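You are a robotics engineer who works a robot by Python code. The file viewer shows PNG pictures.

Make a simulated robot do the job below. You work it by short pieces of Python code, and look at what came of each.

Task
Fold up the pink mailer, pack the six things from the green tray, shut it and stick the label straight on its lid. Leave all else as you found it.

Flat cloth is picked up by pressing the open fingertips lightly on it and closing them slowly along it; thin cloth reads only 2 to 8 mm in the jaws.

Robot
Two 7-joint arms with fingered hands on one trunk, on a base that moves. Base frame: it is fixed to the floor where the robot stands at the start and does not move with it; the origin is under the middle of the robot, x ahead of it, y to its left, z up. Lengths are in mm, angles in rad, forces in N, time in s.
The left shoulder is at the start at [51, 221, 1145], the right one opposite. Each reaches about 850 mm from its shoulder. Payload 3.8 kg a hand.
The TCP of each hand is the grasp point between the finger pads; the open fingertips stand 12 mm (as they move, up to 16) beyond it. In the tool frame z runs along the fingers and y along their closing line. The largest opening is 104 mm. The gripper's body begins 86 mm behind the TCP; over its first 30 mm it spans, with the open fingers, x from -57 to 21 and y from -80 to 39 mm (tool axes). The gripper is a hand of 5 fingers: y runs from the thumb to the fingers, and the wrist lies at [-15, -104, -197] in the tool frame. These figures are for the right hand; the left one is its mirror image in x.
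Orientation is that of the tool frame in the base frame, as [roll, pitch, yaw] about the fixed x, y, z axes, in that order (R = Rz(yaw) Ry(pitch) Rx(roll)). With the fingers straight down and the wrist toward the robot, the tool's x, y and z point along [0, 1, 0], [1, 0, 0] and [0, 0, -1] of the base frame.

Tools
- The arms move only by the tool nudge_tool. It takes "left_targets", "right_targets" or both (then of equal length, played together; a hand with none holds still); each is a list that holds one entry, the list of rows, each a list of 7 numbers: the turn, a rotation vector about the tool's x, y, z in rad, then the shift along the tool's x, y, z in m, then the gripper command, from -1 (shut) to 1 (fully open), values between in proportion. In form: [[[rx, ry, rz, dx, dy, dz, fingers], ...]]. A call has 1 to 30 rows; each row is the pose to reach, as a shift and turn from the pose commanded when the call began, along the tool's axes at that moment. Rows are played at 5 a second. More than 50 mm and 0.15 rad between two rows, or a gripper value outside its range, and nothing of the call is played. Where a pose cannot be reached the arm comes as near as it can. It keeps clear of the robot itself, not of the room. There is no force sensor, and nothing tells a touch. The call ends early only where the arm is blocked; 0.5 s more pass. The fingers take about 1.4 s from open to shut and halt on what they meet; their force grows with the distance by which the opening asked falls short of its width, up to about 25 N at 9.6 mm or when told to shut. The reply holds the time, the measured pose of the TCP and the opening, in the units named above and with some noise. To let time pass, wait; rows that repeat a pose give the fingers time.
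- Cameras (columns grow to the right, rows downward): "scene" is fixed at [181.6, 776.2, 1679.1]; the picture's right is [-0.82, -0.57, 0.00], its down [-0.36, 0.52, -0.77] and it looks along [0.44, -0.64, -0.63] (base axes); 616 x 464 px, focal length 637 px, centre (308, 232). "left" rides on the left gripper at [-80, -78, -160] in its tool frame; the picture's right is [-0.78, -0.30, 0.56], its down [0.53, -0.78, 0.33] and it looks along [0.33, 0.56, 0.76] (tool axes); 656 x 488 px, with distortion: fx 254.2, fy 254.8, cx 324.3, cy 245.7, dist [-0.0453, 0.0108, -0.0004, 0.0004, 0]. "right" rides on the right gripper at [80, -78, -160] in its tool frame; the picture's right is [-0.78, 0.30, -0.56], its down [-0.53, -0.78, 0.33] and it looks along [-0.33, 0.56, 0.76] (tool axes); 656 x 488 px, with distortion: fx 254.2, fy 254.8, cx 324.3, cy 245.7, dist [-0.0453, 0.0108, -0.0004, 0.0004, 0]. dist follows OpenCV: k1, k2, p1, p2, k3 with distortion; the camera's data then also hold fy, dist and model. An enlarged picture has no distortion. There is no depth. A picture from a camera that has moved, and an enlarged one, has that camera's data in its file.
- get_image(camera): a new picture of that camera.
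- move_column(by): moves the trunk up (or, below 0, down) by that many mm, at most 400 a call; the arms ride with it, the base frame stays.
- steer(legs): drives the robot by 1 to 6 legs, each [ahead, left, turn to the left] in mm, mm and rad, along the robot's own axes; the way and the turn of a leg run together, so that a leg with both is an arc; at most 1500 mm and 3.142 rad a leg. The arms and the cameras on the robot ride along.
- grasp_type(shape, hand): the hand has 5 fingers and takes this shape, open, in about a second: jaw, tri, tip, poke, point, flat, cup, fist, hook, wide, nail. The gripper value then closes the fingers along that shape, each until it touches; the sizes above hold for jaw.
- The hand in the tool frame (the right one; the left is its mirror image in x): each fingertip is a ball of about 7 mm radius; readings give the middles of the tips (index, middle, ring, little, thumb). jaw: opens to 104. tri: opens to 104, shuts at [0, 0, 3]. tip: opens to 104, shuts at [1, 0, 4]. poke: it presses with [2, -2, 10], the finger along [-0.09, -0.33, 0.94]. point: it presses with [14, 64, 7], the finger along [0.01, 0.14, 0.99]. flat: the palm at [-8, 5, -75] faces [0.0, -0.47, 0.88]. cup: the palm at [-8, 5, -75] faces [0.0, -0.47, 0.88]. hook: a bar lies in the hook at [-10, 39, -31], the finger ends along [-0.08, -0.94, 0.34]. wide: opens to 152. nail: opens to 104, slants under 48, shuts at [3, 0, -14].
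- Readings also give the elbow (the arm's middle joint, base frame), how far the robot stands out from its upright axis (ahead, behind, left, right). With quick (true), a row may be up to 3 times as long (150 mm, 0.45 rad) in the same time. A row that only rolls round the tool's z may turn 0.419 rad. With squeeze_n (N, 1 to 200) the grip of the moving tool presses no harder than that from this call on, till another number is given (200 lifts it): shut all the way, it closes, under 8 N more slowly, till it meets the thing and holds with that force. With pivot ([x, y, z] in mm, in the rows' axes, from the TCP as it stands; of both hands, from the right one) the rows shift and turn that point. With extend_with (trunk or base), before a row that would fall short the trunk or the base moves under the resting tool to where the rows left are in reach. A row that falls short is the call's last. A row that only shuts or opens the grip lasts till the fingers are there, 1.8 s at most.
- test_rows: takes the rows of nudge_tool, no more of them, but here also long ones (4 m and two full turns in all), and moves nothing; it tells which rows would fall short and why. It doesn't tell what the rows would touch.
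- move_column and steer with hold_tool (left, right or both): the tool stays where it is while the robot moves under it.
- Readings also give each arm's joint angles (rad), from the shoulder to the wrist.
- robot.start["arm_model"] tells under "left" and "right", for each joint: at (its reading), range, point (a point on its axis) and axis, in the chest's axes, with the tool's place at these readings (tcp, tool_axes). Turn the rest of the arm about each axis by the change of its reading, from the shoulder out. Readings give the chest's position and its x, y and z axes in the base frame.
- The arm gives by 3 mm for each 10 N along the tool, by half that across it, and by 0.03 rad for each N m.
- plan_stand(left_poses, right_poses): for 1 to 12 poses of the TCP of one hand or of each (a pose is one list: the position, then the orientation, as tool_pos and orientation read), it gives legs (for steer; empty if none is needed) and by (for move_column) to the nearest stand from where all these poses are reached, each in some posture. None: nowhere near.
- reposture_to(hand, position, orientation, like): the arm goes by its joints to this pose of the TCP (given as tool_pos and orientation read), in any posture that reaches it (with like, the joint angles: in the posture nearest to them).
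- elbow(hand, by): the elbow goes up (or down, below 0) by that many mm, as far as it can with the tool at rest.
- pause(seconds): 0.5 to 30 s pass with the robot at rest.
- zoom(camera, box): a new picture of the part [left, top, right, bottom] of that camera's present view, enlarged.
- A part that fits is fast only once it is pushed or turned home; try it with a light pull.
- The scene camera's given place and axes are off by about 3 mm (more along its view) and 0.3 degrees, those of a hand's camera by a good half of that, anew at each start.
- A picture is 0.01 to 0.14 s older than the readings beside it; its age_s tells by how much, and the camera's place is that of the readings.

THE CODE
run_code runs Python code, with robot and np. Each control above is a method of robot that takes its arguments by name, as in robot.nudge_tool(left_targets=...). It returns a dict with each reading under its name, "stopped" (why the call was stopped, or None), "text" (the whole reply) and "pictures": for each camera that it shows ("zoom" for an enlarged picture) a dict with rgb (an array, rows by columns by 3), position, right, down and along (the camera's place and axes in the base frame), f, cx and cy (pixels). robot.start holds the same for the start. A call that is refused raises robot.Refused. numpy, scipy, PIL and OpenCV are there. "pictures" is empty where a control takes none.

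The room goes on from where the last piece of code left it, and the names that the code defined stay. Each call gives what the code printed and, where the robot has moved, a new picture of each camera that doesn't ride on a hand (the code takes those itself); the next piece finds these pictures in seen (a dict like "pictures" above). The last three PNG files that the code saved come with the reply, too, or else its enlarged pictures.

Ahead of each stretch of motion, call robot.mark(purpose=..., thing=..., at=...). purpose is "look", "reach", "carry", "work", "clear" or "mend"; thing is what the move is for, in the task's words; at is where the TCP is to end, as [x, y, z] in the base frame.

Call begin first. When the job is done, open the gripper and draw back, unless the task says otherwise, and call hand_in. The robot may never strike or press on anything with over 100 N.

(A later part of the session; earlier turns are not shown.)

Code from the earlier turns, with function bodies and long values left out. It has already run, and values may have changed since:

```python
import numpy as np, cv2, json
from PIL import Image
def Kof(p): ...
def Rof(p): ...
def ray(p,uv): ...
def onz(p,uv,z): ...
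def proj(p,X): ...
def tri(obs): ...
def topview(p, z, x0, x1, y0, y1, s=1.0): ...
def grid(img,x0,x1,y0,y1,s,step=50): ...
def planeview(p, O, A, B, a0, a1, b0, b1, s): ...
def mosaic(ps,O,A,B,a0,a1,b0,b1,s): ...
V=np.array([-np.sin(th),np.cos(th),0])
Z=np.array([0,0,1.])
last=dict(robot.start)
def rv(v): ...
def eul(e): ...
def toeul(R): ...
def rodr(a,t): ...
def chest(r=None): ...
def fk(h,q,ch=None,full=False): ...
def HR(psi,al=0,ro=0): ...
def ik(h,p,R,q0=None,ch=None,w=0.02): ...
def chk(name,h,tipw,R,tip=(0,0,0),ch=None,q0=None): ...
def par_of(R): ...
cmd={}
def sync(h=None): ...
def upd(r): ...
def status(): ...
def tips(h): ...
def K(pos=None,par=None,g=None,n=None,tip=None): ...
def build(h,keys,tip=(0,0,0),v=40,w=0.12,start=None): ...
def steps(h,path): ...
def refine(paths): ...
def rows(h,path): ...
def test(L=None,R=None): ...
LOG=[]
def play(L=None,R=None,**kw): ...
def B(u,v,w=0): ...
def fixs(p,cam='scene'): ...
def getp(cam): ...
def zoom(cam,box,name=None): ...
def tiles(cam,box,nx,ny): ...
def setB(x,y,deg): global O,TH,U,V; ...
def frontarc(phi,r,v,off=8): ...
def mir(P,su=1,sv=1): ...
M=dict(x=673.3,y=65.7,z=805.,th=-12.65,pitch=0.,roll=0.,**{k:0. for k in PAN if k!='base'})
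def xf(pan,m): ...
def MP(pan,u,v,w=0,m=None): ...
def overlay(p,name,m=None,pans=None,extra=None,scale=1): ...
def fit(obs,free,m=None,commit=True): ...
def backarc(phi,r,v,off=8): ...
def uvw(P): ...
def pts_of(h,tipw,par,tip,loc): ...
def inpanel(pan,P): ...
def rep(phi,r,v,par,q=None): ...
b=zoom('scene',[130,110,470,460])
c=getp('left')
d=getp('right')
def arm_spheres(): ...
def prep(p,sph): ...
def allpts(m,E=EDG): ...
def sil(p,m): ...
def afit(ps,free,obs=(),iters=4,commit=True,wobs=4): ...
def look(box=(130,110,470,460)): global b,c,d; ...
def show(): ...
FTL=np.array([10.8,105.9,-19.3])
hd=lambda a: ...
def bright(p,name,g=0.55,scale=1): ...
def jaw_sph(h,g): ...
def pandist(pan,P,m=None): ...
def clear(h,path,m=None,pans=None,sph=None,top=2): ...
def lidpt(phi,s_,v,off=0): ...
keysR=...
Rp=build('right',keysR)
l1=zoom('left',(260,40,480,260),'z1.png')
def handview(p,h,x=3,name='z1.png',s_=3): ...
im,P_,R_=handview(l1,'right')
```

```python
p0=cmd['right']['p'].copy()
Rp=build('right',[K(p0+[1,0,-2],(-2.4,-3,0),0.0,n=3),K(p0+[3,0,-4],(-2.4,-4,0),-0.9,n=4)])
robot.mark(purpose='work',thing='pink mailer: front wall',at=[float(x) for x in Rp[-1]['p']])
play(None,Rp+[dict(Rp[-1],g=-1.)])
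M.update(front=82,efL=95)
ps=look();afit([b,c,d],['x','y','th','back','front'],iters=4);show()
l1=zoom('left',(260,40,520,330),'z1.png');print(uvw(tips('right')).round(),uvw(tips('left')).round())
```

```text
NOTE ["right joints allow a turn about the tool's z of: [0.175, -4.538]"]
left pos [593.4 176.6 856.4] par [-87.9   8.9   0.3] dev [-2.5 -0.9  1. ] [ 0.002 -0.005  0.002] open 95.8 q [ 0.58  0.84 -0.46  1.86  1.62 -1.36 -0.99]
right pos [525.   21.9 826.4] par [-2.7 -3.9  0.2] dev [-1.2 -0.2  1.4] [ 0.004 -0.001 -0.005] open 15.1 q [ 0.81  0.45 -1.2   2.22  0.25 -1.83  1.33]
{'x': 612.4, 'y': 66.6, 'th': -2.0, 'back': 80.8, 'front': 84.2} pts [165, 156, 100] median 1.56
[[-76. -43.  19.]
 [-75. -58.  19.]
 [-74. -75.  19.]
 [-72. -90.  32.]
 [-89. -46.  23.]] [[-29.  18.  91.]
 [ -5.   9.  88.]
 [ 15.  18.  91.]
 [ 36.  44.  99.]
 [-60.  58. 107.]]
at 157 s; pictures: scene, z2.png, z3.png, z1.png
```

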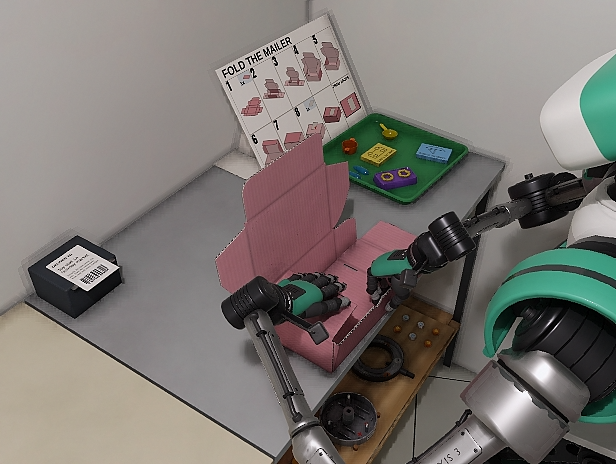

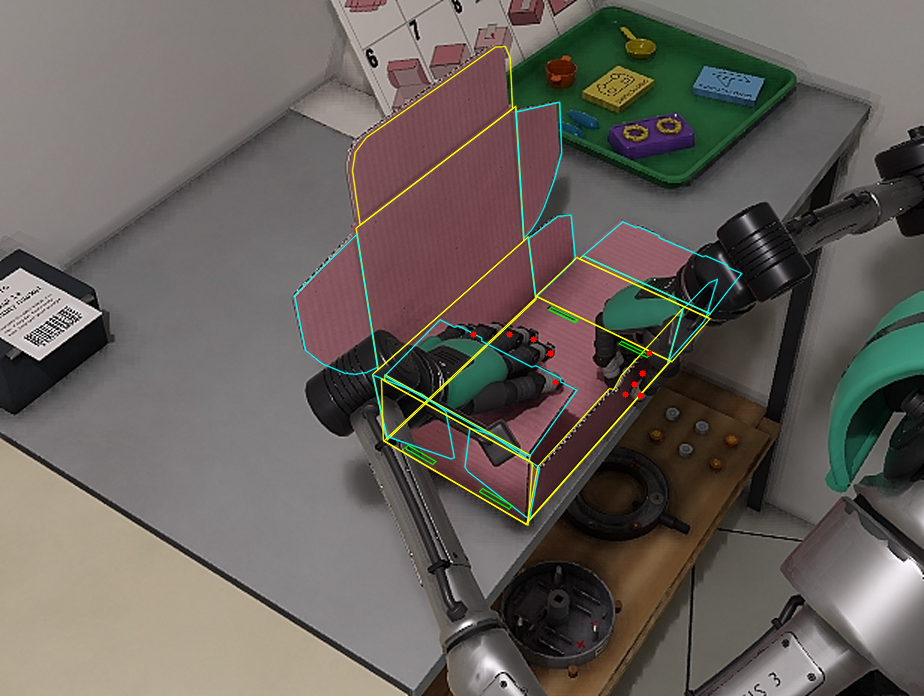

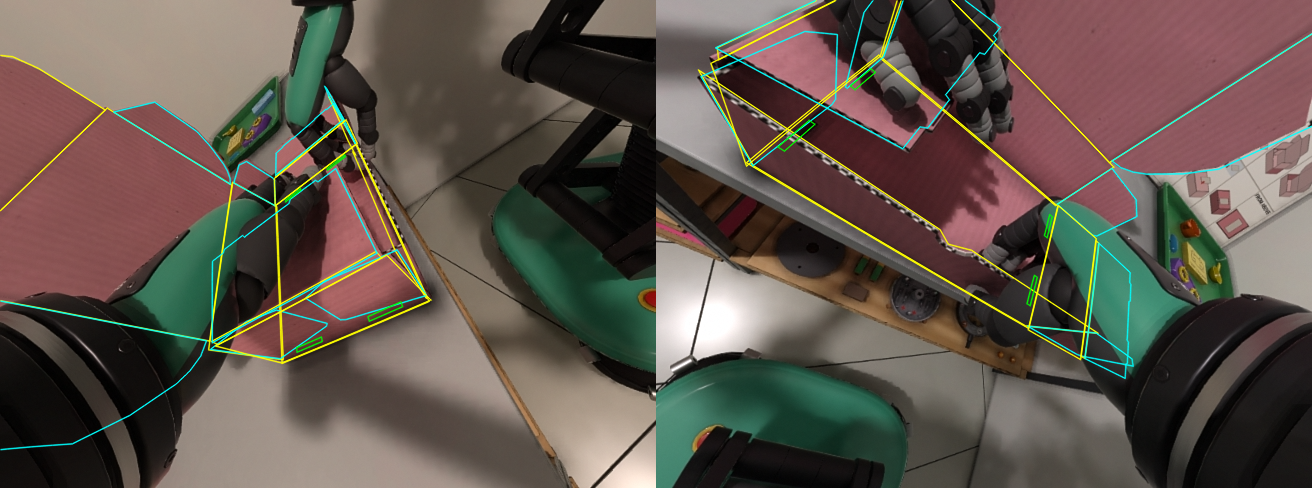

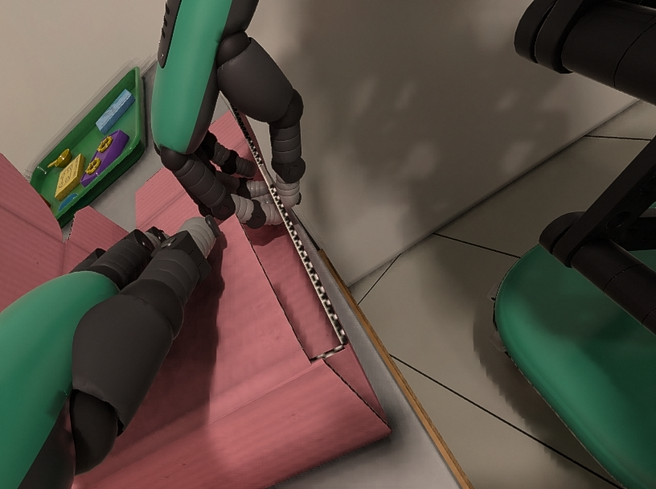

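```python
r1=zoom('right',(20,10,320,235));q=bright(r1,'z1.png',0.45,scale=1.5)
overlay(q,'z2.png',pans=['efL','iL','sL','oL','front'],scale=1.5);
l2=zoom('left',(350,200,450,300),'z3.png')
```

```text
at 157 s; pictures: z1.png, z2.png, z3.png
```

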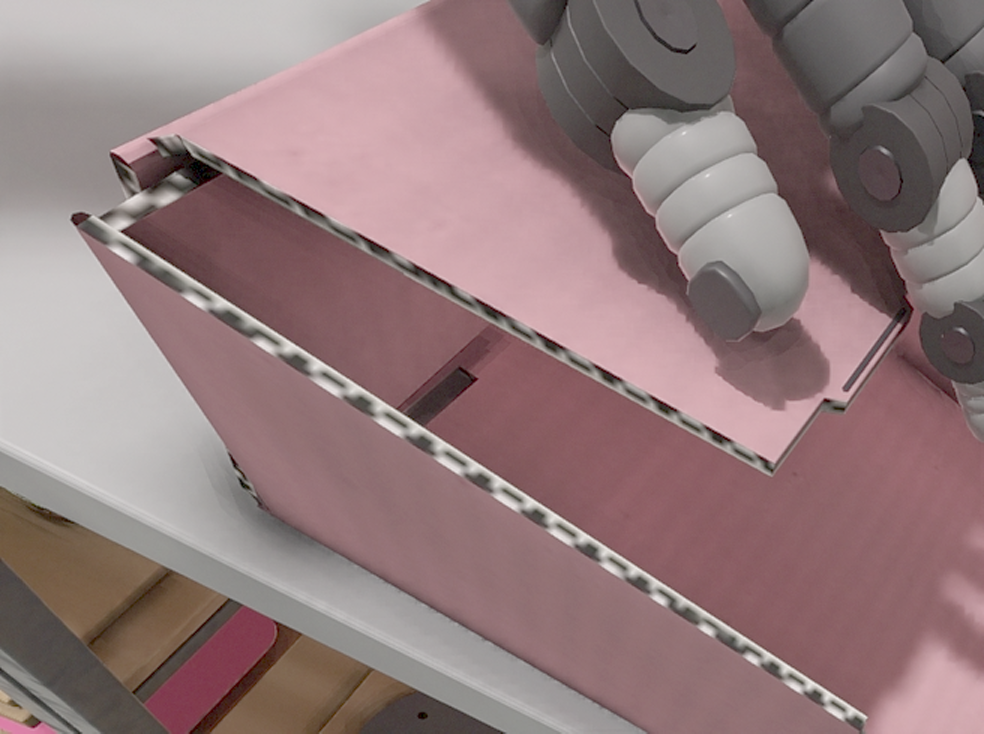

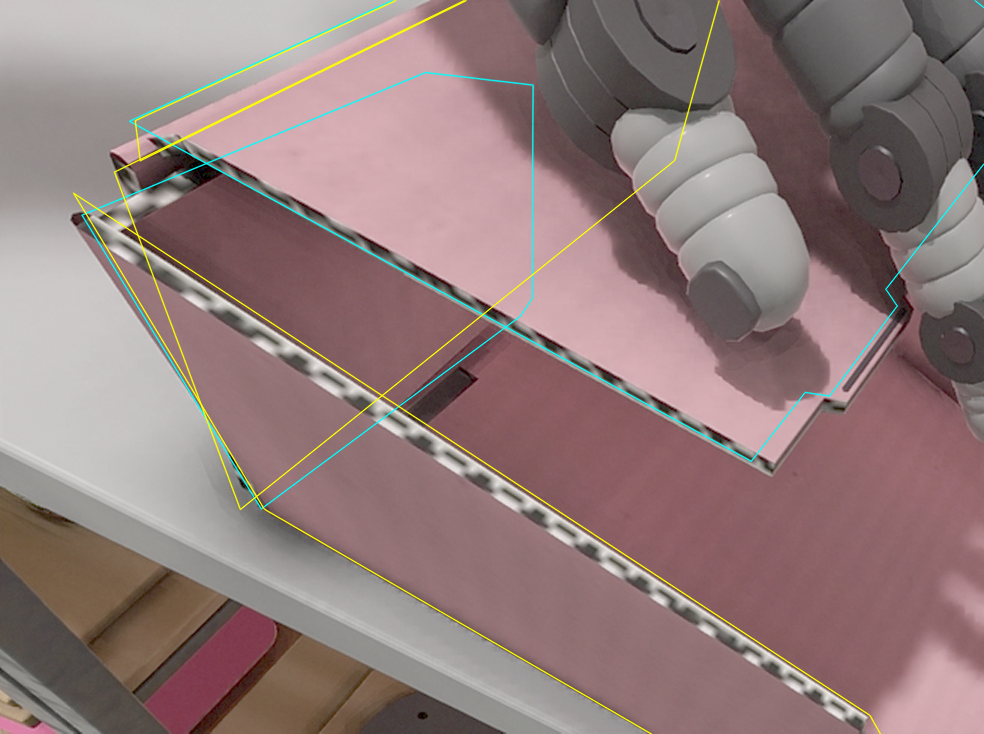

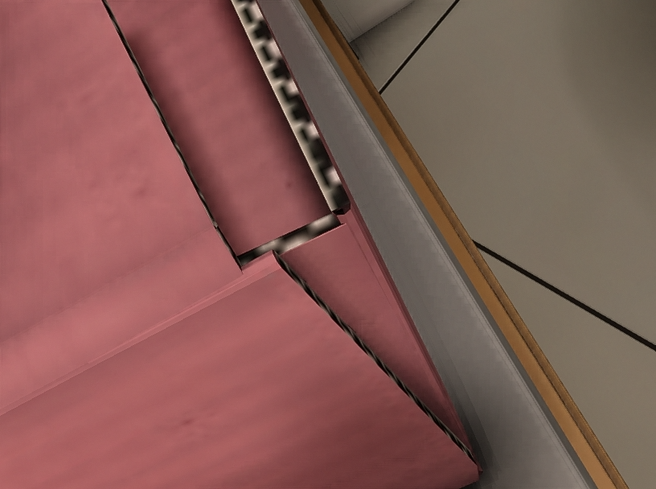

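```python
M.update(x=611.5,y=65,th=-2.0,sL=38,iL=40,oL=91,efL=90,ebL=90);setB(611.5,65,-2.0)
t0=cmd['left']['p']+cmd['left']['R']@FTL;print(uvw(t0))
keys=[K(B(-3,16,62),(-90,6,0),n=2),K(B(-3,33,55),(-91,3,0),n=2),K(B(-3,51,60),(-92,0,0),n=2),K(B(-3,51,66),(-92,-22,0),n=4)]
L=build('left',keys,tip=FTL)
test(L,None)
robot.mark(purpose='work',thing='pink mailer: left inner wall',at=[float(x) for x in L[-1]['p']])
play(L[:6],None)
M.update(sL=52,iL=58)
ps=look();show();print(uvw(tips('left')).round())
r1=zoom('right',(20,10,400,295));q=bright(r1,'z1.png',0.6,scale=1.3)
```

```text
[-1.61  11.359 86.   ]
10 rows; every row is in reach
left fingertips at the last pose, as now bent (base frame): [[584.0, 124.0, 880.0], [607.0, 116.0, 872.0], [628.0, 121.0, 879.0], [651.0, 136.0, 898.0], [557.0, 153.0, 915.0]]
NOTE ["left joints allow a turn about the tool's z of: [2.269, -2.443]"]
left pos [601.5 221.6 846.5] par [-92.2  -0.    0.2] dev [-1.7 -0.7  0.8] [ 0.    -0.004 -0.003] open 0.0 q [ 0.67  0.87 -0.52  1.78  1.57 -1.48 -1.06]
right pos [525.   22.3 829.1] par [-2.5 -3.8  0.2] dev [-1.2  0.2  4.1] [ 0.004 -0.003 -0.001] open 7.1 q [ 0.81  0.46 -1.2   2.22  0.25 -1.83  1.33]
[[-28.  60.  66.]
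 [ -6.  48.  63.]
 [ 15.  58.  66.]
 [ 39.  80.  77.]
 [-56.  99.  89.]]
at 159 s; pictures: scene, z2.png, z3.png, z1.png
```

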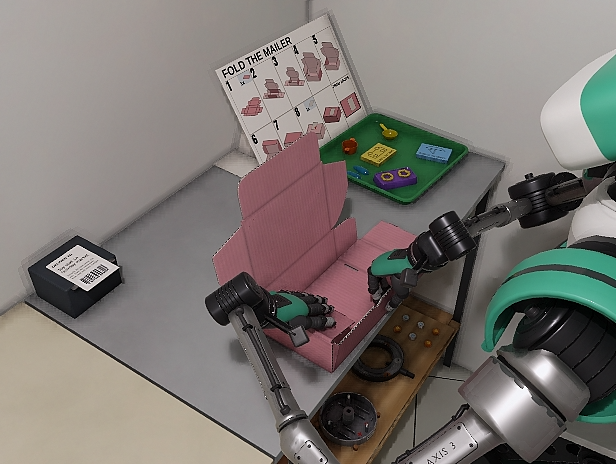

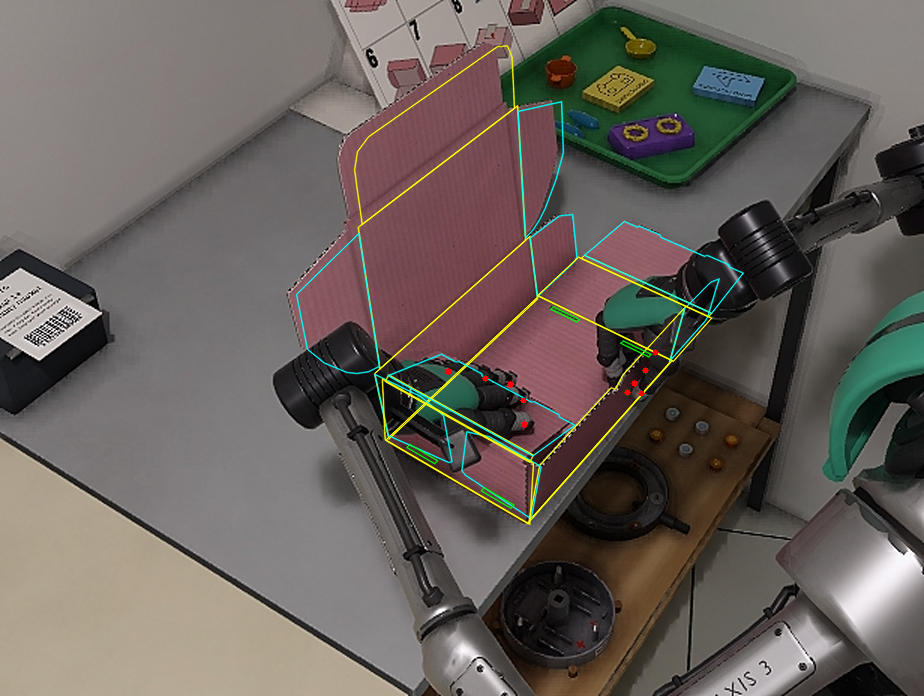

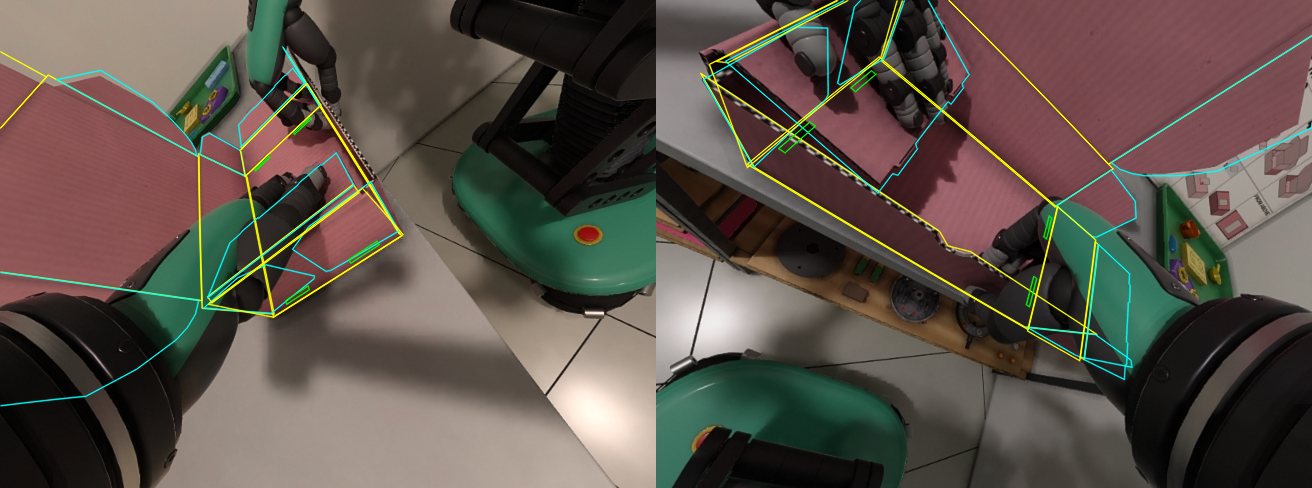

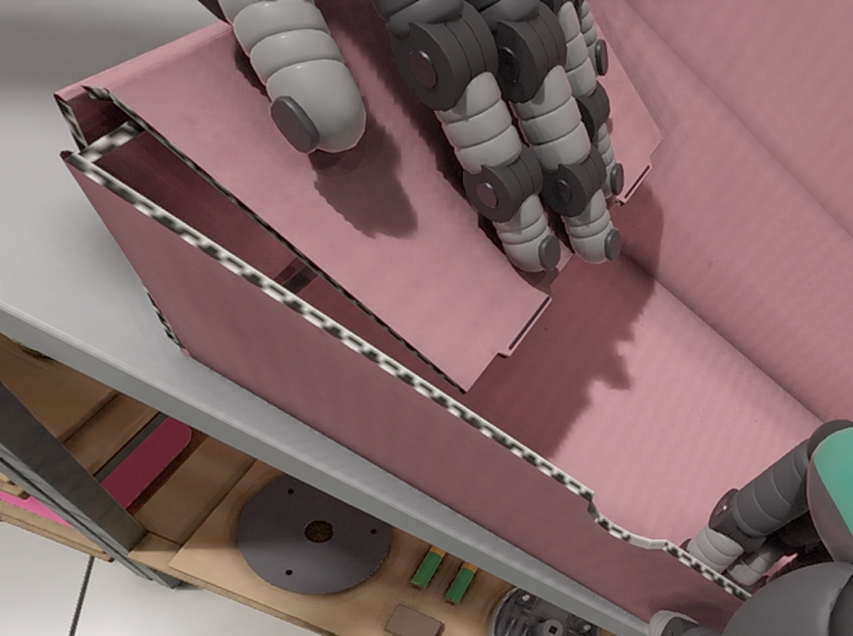

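```python
k=1/1.3
obs=[(r1,'iL',(-73.5,283.5,-2),(466*k,388*k)),(r1,'iL',(73.5,283.5,-2),(661*k,140*k)),(r1,'oL',(-80.5,201,-2),(55*k,96*k)),(r1,'iL',(-77,207.5,-2),(105*k,90*k)),(r1,'front',(-156.5,120,-2),(62*k,154*k)),(r1,'front',(-79,120,-2),(186*k,353*k))]
fit(obs,['y','oL','sL','iL','front'])
print(uvw(np.array([MP('iL',0,283.5,-2),MP('iL',0,207.5,-2),MP('oL',0,201,-2)])).round(),inpanel('iL',tips('left')).round())
afit([b,c,d],['back','lid'],iters=4);
```

```text
{'y': 63.3, 'oL': 88.5, 'sL': 45.3, 'iL': 64.9, 'front': 84.5} res mm [3.3 1.4 2.3 2.3 0.7 2.9]
[[ -0.  49.  58.]
 [ -0. 120.  83.]
 [ -0. 126.  77.]] [[-28. 268.  -6.]
 [ -6. 281.  -6.]
 [ 15. 271.  -6.]
 [ 39. 246. -10.]
 [-56. 224. -14.]]
{'back': 81.3, 'lid': -0.6} pts [199, 178, 93] median 2.53
at 159 s; pictures: none, as the robot has not moved
```

```python
setB(611.5,64,-2.0);M['y']=64
keys=[K(B(-3,58,63),(-92,-8,0),n=2),K(B(-3,57,66),(-92,-23,0),n=3)]
L=build('left',keys,tip=FTL)
robot.mark(purpose='work',thing='pink mailer: left inner wall',at=[float(x) for x in L[-1]['p']])
play(L,None)
print(uvw(tips('left')).round(),inpanel('iL',tips('left')).round())
r1=zoom('right',(20,0,400,285));q=bright(r1,'z1.png',0.6,scale=1.3)
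```

```text
NOTE ["left joints allow a turn about the tool's z of: [2.443, -1.745]"]
left pos [600.7 225.4 896. ] par [-92.1 -23.2   0.3] dev [-2.7 -1.   1.4] [ 0.004 -0.005 -0.001] open 0.0 q [ 0.95  0.79 -0.7   1.88  1.32 -1.78 -0.78]
right pos [524.1  23.7 829.5] par [-2.6 -3.7  0.2] dev [-2.1  1.6  4.5] [ 0.004 -0.005 -0.003] open 5.6 q [ 0.81  0.46 -1.2   2.22  0.25 -1.83  1.33]
[[-29.  62.  76.]
 [ -5.  49.  72.]
 [ 17.  62.  75.]
 [ 38.  77.  94.]
 [-57.  90. 112.]] [[-29. 265. -15.]
 [ -5. 278. -16.]
 [ 17. 265. -13.]
 [ 38. 244. -27.]
 [-57. 227. -40.]]
at 160 s; pictures: scene, z1.png
```

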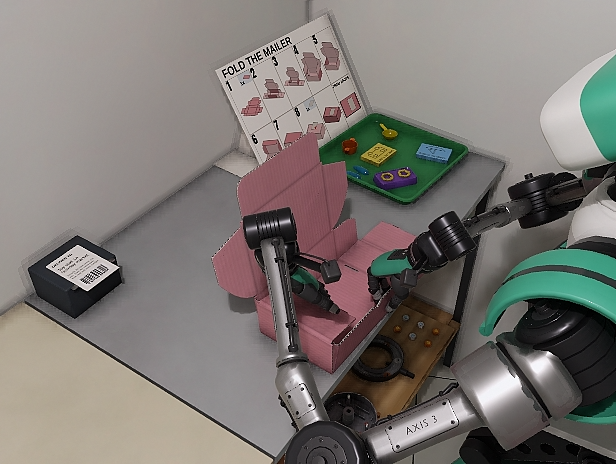

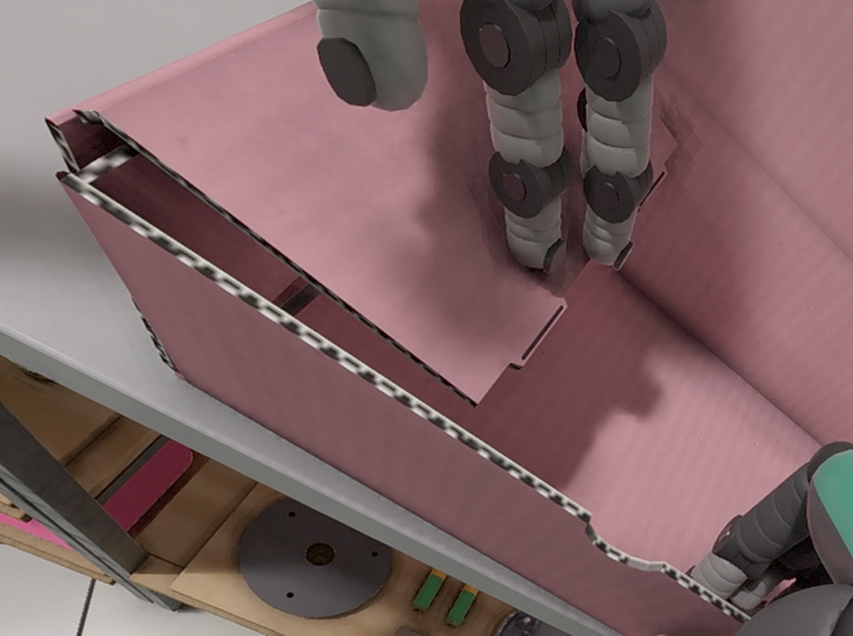

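```python
r=upd(robot.grasp_type(shape='wide',hand='left'));print(r['stopped']);status()
cmd['left']['g']=1.0
print(last['left_fingertips']);print(uvw(tips('left')).round(),inpanel('iL',tips('left')).round())
r1=zoom('right',(20,0,400,285));q=bright(r1,'z1.png',0.6,scale=1.3)
s1=zoom('scene',(220,200,440,375),'z2.png')
```

```text
None
left pos [599.9 224.4 897.1] par [-92.1 -23.    0.3] dev [-3.5 -2.   2.5] [-0.001 -0.005 -0.002] open 128.0 q [ 0.95  0.8  -0.7   1.88  1.32 -1.77 -0.78]
right pos [524.9  21.2 829.7] par [-2.8 -3.9  0.2] dev [-1.3 -0.9  4.7] [ 0.003 -0.002 -0.007] open 6.1 q [ 0.81  0.46 -1.2   2.22  0.25 -1.84  1.33]
[[-5.9, 83.0, -15.5], [10.7, 87.4, -15.0], [28.5, 86.0, -18.6], [46.7, 76.6, -38.4], [-13.0, -74.5, -7.8]]
[[-23.  77.  74.]
 [ -7.  74.  72.]
 [ 11.  73.  76.]
 [ 29.  74.  98.]
 [-30. 225. 128.]] [[-23. 251.  -8.]
 [ -6. 255.  -7.]
 [ 11. 254. -11.]
 [ 29. 246. -31.]
 [-30.  93. -11.]]
at 161 s; pictures: scene, z1.png, z2.png
```

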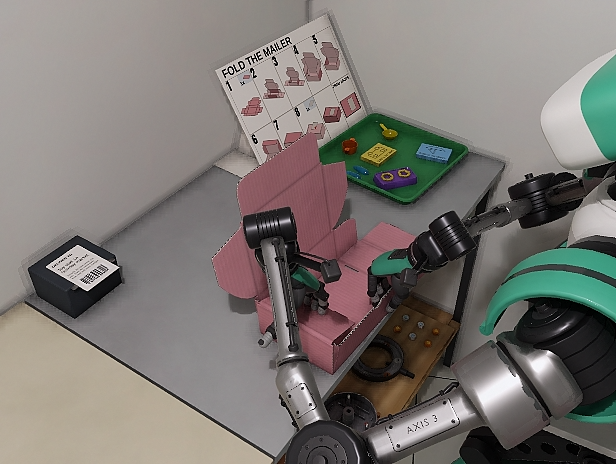

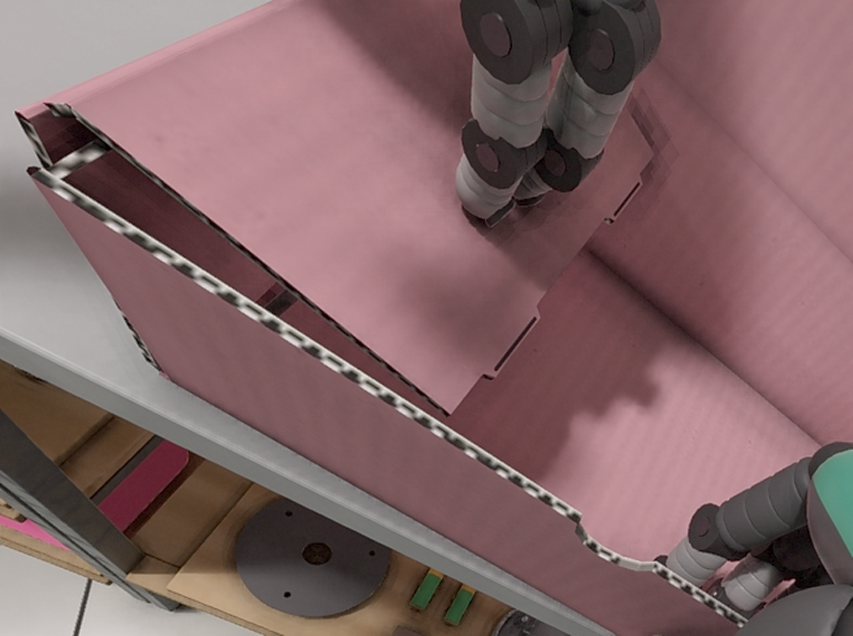

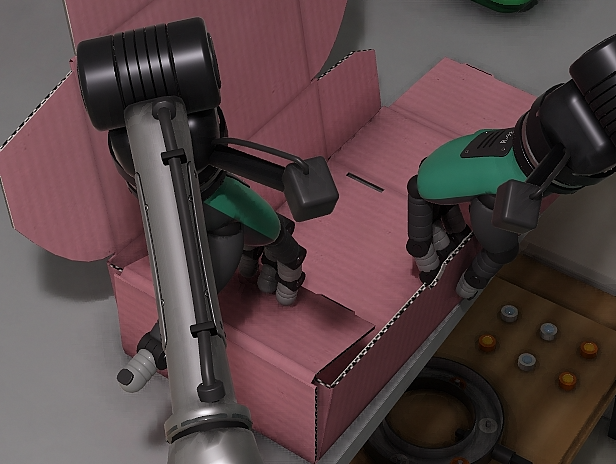

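```python
obs=[(r1,'iL',(-73.5,283.5,-2),(451*k,414*k)),(r1,'iL',(73.5,283.5,-2),(654*k,153*k)),(r1,'oL',(-80.5,201,-2),(16*k,111*k)),(r1,'iL',(-77,207.5,-2),(70*k,107*k)),(r1,'front',(-156.5,120,-2),(27*k,169*k)),(r1,'front',(-79,120,-2),(163*k,375*k)),
(s1,'oL',(-80.5,201,-2),(315,383)),(s1,'oL',(-80.5,123.5,-2),(313,462)),(s1,'base',(42,-116.5,0),(364,180)),(s1,'iR',(73.5,-283.5,0),(446,58)),(s1,'iL',(-73.5,283.5,-2),(375,328))]
fit(obs,['x','y','th','oL','sL','iL','front'])
print(uvw(np.array([MP('iL',0,283.5,-2),MP('iL',0,207.5,-2),MP('oL',0,201,-2)])).round(),inpanel('iL',tips('left')).round(),uvw(tips('left')).round())
def ftip(g,wide=True):
    y=7+((84 if wide else 59)-7)*(g+1)/2
    return np.array([0,y,np.interp(y,[7,18,30,45,59,72,84],[4,7,8.5,7.5,3.5,-4,-15])])
def sweepkeys(sg,spec,u=-12,H=(119.5,80.5)):
    ks=[]
    for de,r_,al,g,n in spec:
        a=np.radians(de);v=H[0]-r_*np.cos(a)-9.5*np.sin(a);w=H[1]-r_*np.sin(a)+9.5*np.cos(a)
        par=(M['th']-90*sg,al,0);R_=HR(*par);p=B(u,sg*v,w)-R_@ftip(g)
        th=uvw(p+R_@(ftip(g)*[1,-1,1]))
        print(de,'tip',round(v),round(w),'tcp',uvw(p).round(),'thumb',th.round())
        ks.append(K(p,par,g,n))
    return ks
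print('cmd tcp',uvw(cmd['left']['p']).round())
ks=sweepkeys(1,[(35,51,-13,0.45,3),(52,54,-4,-0.1,3),(68,56,0,-0.55,3),(80,57,0,-0.78,2)])
L=build('left',ks);test(L,None)
```

```text
{'x': 611.7, 'y': 66.7, 'th': -2.3, 'oL': 88.2, 'sL': 51.8, 'iL': 58.1, 'front': 84.0} res mm [1.1 2.3 0.2 1.1 1.4 2.2 1.6 0.7 0.7 1.3 2.1]
[[ -0.  48.  58.]
 [ -0. 120.  82.]
 [ -0. 127.  77.]] [[-24. 253.  -9.]
 [ -7. 258.  -8.]
 [ 11. 257. -12.]
 [ 29. 249. -32.]
 [-31.  96. -14.]] [[-24.  75.  74.]
 [ -7.  71.  72.]
 [ 11.  71.  76.]
 [ 29.  72.  98.]
 [-32. 223. 128.]]
cmd tcp [-15. 159.  90.]
35 tip 72 59 tcp [-12. 133.  74.] thumb [-12. 195.  87.]
52 tip 79 44 tcp [-12. 120.  54.] thumb [-12. 162.  50.]
68 tip 90 32 tcp [-12. 114.  40.] thumb [-12. 138.  32.]
80 tip 100 26 tcp [-12. 116.  32.] thumb [-12. 131.  26.]
11 rows; every row is in reach
left fingertips at the last pose, as now bent (base frame): [[592.0, 100.0, 853.0], [609.0, 98.0, 853.0], [626.0, 96.0, 856.0], [645.0, 103.0, 876.0], [601.0, 262.0, 848.0]]
at 161 s; pictures: scene
```

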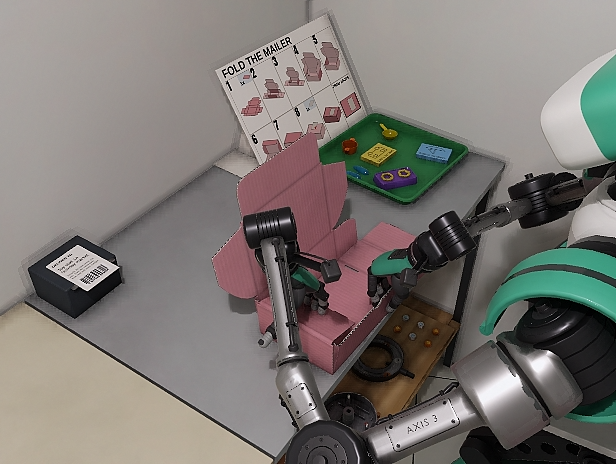

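```python
robot.mark(purpose='work',thing='pink mailer: left inner wall',at=[float(x) for x in L[-1]['p']])
play(L,None)
print(uvw(tips('left')).round(),last['left_fingertips'])
M.update(sL=75,iL=95)
r1=zoom('right',(20,0,400,285));q=bright(r1,'z1.png',0.6,scale=1.3)
s1=zoom('scene',(220,200,440,375),'z2.png')
l1=getp('left');bright(l1,'z3.png',0.7,1.3);
```

```text
NOTE ["left joints allow a turn about the tool's z of: [2.443, -2.269]"]
left pos [602.5 178.8 843.2] par [-92.3   1.1   0.5] dev [-1.9 -4.   5.9] [-0.019 -0.008  0.   ] open 79.6 q [ 0.69  0.78 -0.56  1.8   1.51 -1.46 -1.  ]
right pos [524.4  22.8 828.5] par [-2.5 -3.8  0.3] dev [-1.8  0.7  3.5] [ 0.006 -0.003 -0.001] open 6.7 q [ 0.81  0.45 -1.2   2.22  0.25 -1.83  1.33]
[[-19.  64.  35.]
 [ -3.  64.  35.]
 [ 14.  68.  39.]
 [ 29.  67.  52.]
 [-14. 154.  33.]] [[-5.6, 47.7, 4.2], [10.6, 47.7, 3.8], [27.3, 43.7, -0.1], [42.7, 45.2, -12.7], [0.2, -42.2, 4.8]]
at 165 s; pictures: scene, z1.png, z2.png, z3.png
```

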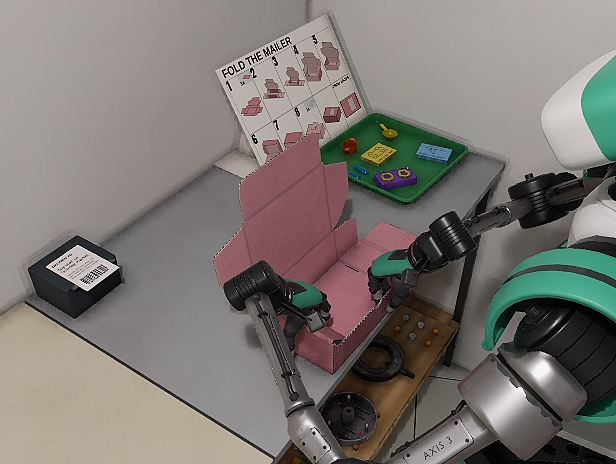

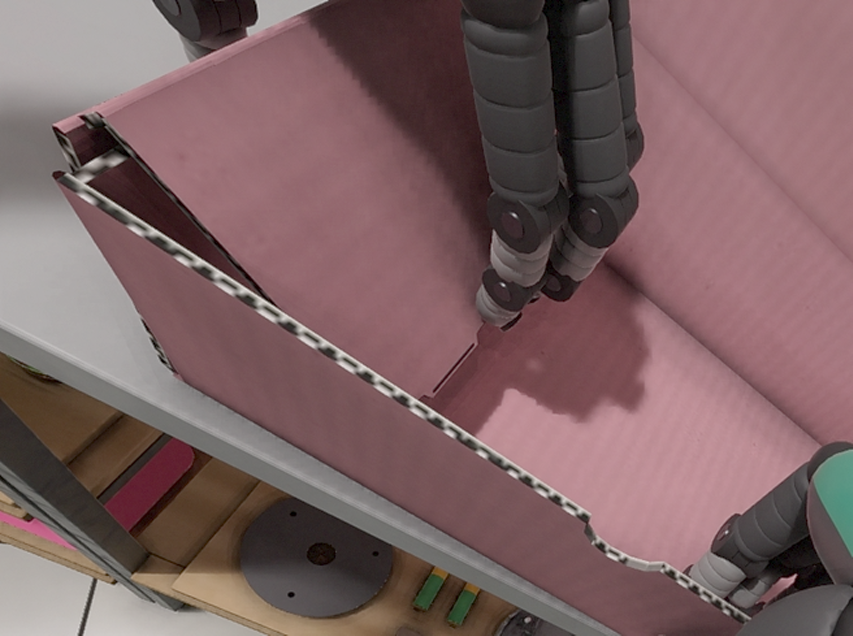

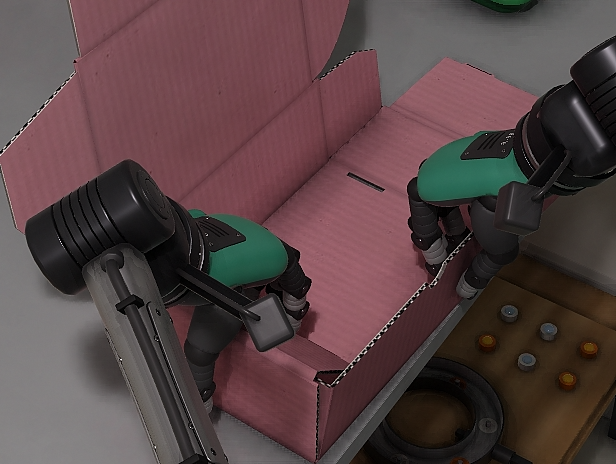

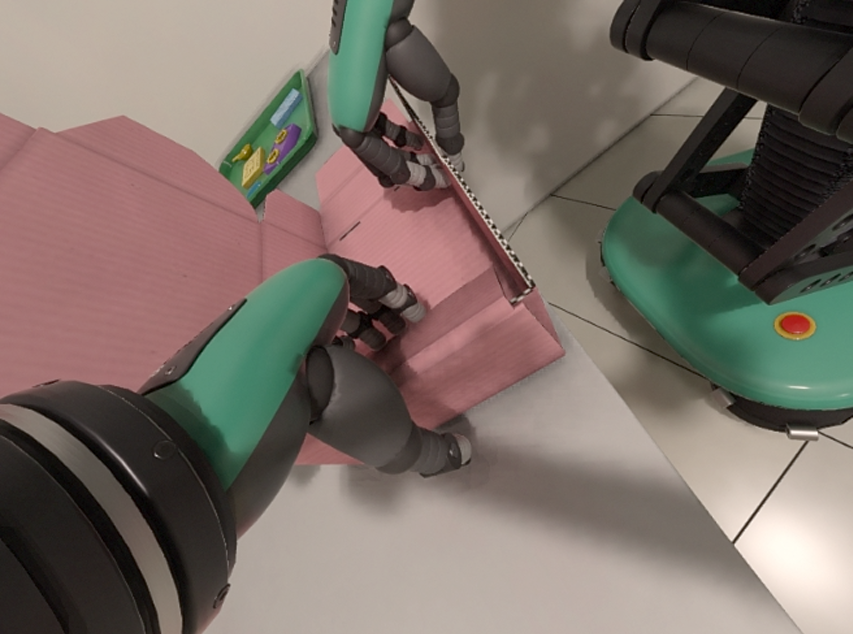

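```python
r=upd(robot.get_image(camera='right'));status();print(last['left_fingertips'])
print(LOG[-1])
r2=zoom('right',(30,35,130,110));bright(r2,'z1.png',0.6,scale=1.3)
l2=zoom('left',(350,185,450,285));bright(l2,'z2.png',0.7,scale=1.3)
s2=zoom('scene',(235,255,345,370));bright(s2,'z3.png',0.7,scale=1.5);
```

```text
left pos [602.5 178.8 843.2] par [-92.3   1.1   0.5] dev [-1.9 -4.   5.9] [-0.019 -0.008  0.   ] open 79.6 q [ 0.69  0.78 -0.56  1.8   1.51 -1.46 -1.  ]
right pos [524.4  22.8 828.5] par [-2.5 -3.8  0.3] dev [-1.8  0.7  3.5] [ 0.006 -0.003 -0.001] open 6.7 q [ 0.81  0.45 -1.2   2.22  0.25 -1.83  1.33]
[[-5.6, 47.7, 4.2], [10.6, 47.7, 3.8], [27.3, 43.7, -0.1], [42.7, 45.2, -12.7], [0.2, -42.2, 4.8]]
clock: 164.1
left_tool_pos: [602.5, 178.8, 843.2]
left_orientation: [3.123, -0.009, -0.04]
left_opening: 79.6
left_shape: wide
left_fingertips: [[-5.6, 47.7, 4.2], [10.6, 47.7, 3.8], [27.3, 43.7, -0.1], [42.7, 45.2, -12.7], [0.2, -42.2, 4.8]]
left_joint angles: [0.689, 0.784, -0.559, 1.796, 1.508, -1.463, -0.998]
left_elbow: [336.0, 440.2, 970.8]
right_tool_pos: [524.4, 22.8, 828.5]
right_orientation: [-3.075, -0.006, 1.528]
right_opening: 6.7
right_shape: jaw
right_fingertips: [[3.5, 6.6, 3.3], [-11.3, 7.8, 3.1], [-27.0, 8.4, 1.1], [-42.1, 6.2, -12.6], [1.0, -5.3, 0.4]]
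right_joint angles: [0.813, 0.454, -1.203, 2.22, 0.248, -1.833, 1.33]
right_elbow: [382.4, -298.9, 936.1]
left joints allow a turn about the tool's z of: [2.443, -2.269]
trunk travel left (down, up): [-223.0, 233.0]
robot x, y, heading: [150.8, 25.5, -0.003]
stands out: [520.0, 343.0, 496.0, 390.0]
chest position: [163.3, 23.5, 1150.5]
chest axes: [[0.9898, 0.0, -0.1423], [0.0001, 1.0, 0.0001], [0.1423, -0.0001, 0.9898]]
at 168 s; pictures: z1.png, z2.png, z3.png
```

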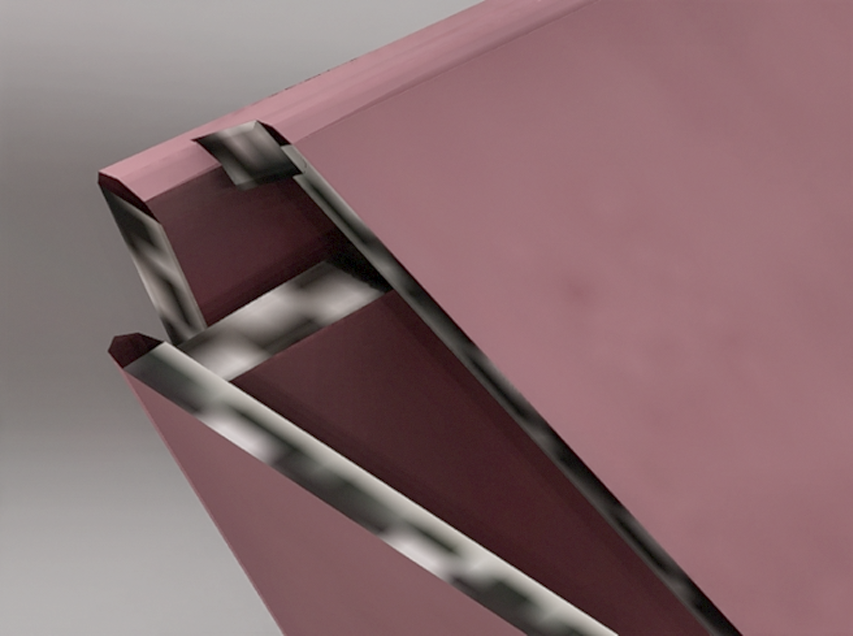

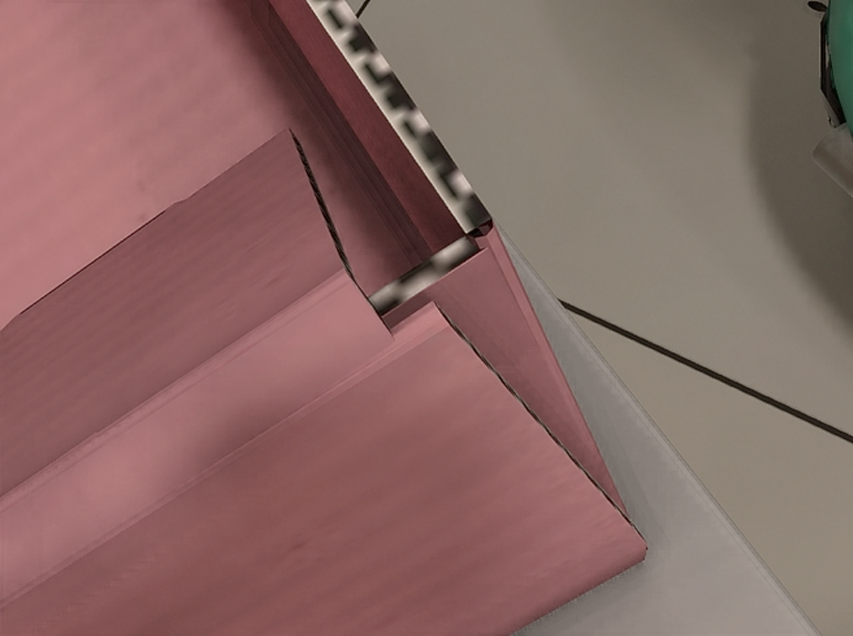

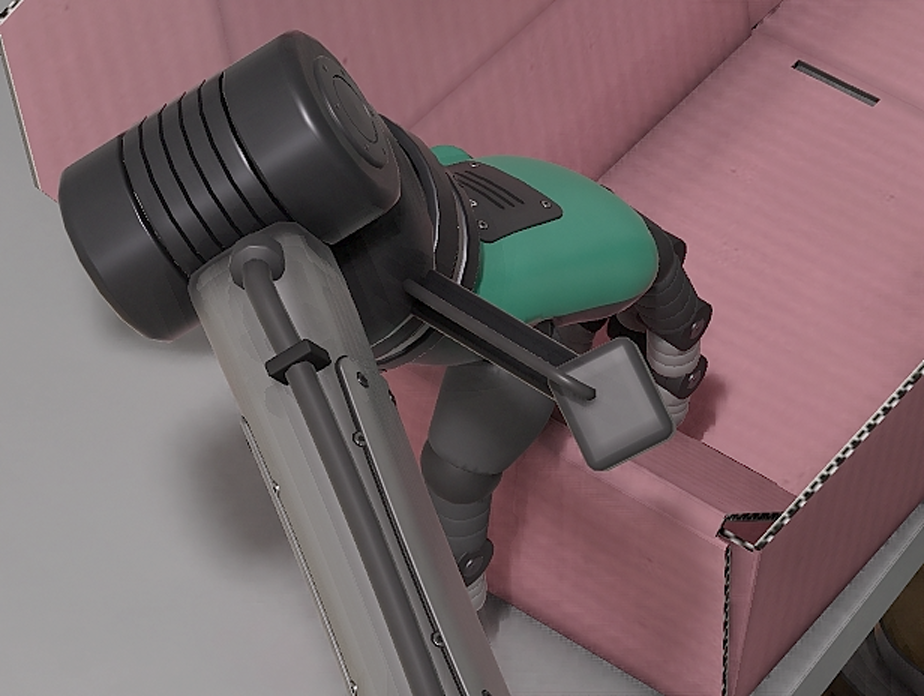

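```python
obs=[(r1,'iL',(-57,283.5,-2),(432*k,397*k)),(r1,'iL',(-29,286.5,-2),(478*k,343*k)),(r1,'oL',(-80.5,201,-2),(53*k,126*k)),(r1,'iL',(-77,207.5,-2),(102*k,119*k)),(r1,'front',(-156.5,120,-2),(52*k,175*k)),(r1,'front',(-79,120,-2),(181*k,377*k)),
(l2,'iL',(-73.5,283.5,-2),(291*k,129*k)),(l2,'oL',(-80.5,201,-2),(440*k,302*k)),(l2,'oL',(-80.5,123.5,-2),(645*k,553*k)),(l2,'front',(-156.5,120,-2),(493*k,224*k)),(l2,'iL',(-77,207.5,-2),(346*k,268*k)),
(s1,'oL',(-80.5,201,-2),(318,382)),(s1,'oL',(-80.5,123.5,-2),(315,461)),(s1,'base',(42,-116.5,0),(366,181)),(s1,'iR',(73.5,-283.5,0),(446,58))]
M.update(sL=55,iL=75)
fit(obs,['x','y','th','oL','sL','iL','front'])
print(uvw(np.array([MP('iL',0,283.5,-2),MP('iL',0,207.5,-2),MP('oL',0,201,-2)])).round(),inpanel('iL',tips('left')).round())
r3=zoom('right',(20,20,200,190))
im=planeview(r3,B(-77,0,0),Z,V,50,95,85,140,14).copy();im=(255*(im/255.)**0.6).astype(np.uint8)
for vv in range(85,141,5): cv2.line(im,(int((140-vv)*14),0),(int((140-vv)*14),700),(120,200,200),1);cv2.putText(im,str(vv),(int((140-vv)*14)+2,12),0,0.4,(255,255,0))
for ww in range(50,96,5): cv2.line(im,(0,int((95-ww)*14)),(900,int((95-ww)*14)),(120,200,200),1);cv2.putText(im,str(ww),(2,int((95-ww)*14)-2),0,0.4,(255,255,0))
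Image.fromarray(im).save('z1.png')
r4=zoom('right',(180,0,360,180));bright(r4,'z2.png',0.6,1.4)
l4=zoom('left',(180,280,340,400));bright(l4,'z3.png',0.6,1.2);
```

```text
{'x': 609.6, 'y': 66.8, 'th': -2.2, 'oL': 89.3, 'sL': 41.2, 'iL': 91.7, 'front': 83.7} res mm [1.8 1.8 1.6 0.6 1.2 2.4 2.1 3.3 2.  1.6 1.7 2.4 2.6 0.7 0.2]
[[ -0.  63.  31.]
 [ -0. 119.  83.]
 [ -0. 125.  77.]] [[-17. 281.  -4.]
 [ -1. 280.  -5.]
 [ 16. 275.  -5.]
 [ 31. 267. -15.]
 [-11. 216.  58.]]
at 172 s; pictures: z1.png, z2.png, z3.png
```

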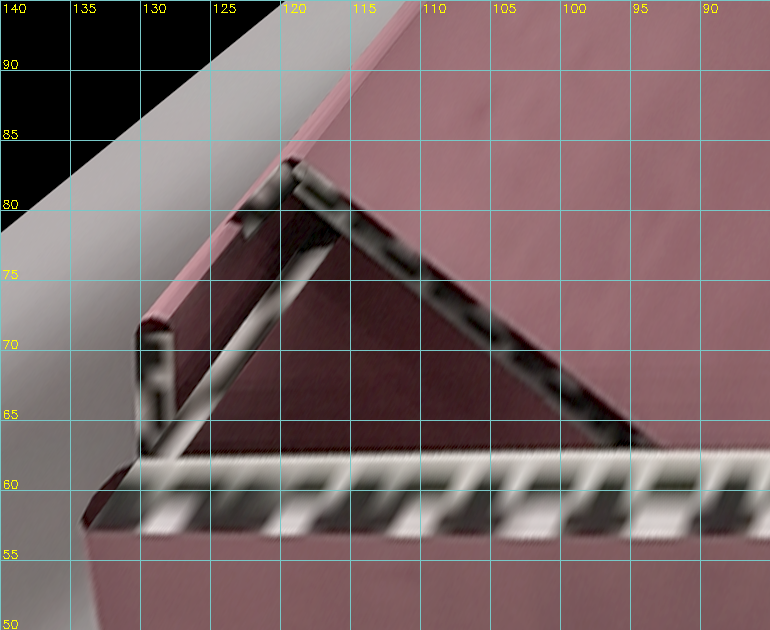

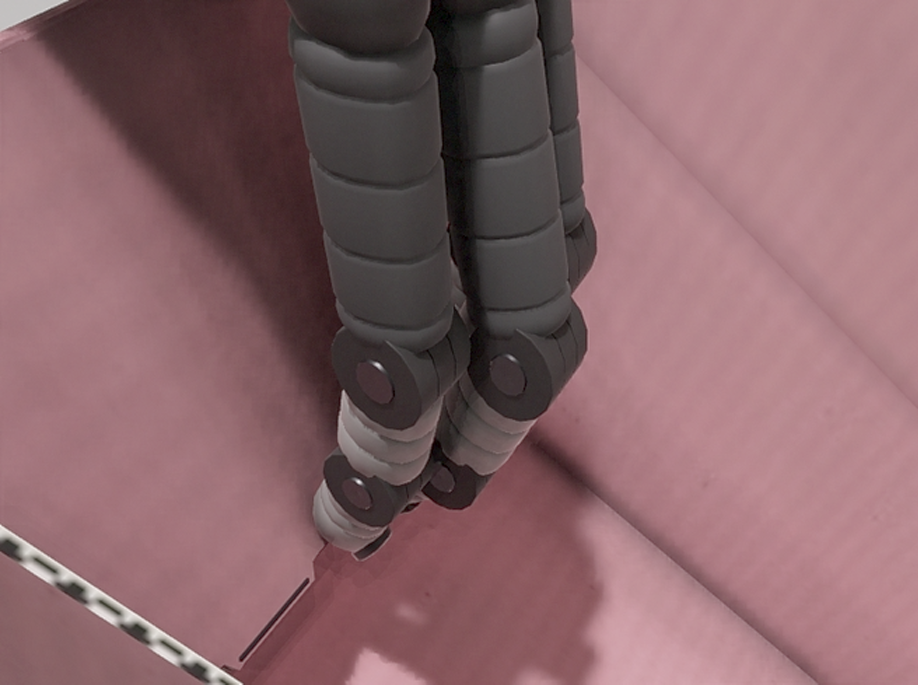

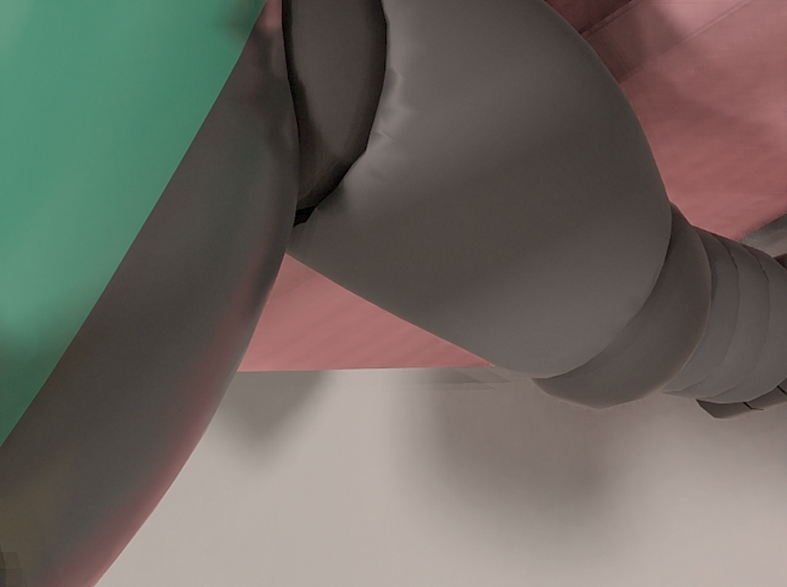

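```python
s3=zoom('scene',(200,120,400,320),'z1.png')
ps=look()
afit([b,c,d],['back','lid','tuck'],iters=5)
overlay(s3,'z2.png',scale=1.5)
r5=zoom('right',(200,0,460,195));bright(r5,'z3.png',0.6,1.3);
```

```text
{'back': 82.1, 'lid': -1.1, 'tuck': 1.3} pts [153, 127, 102] median 1.6
at 176 s; pictures: z1.png, z2.png, z3.png
```

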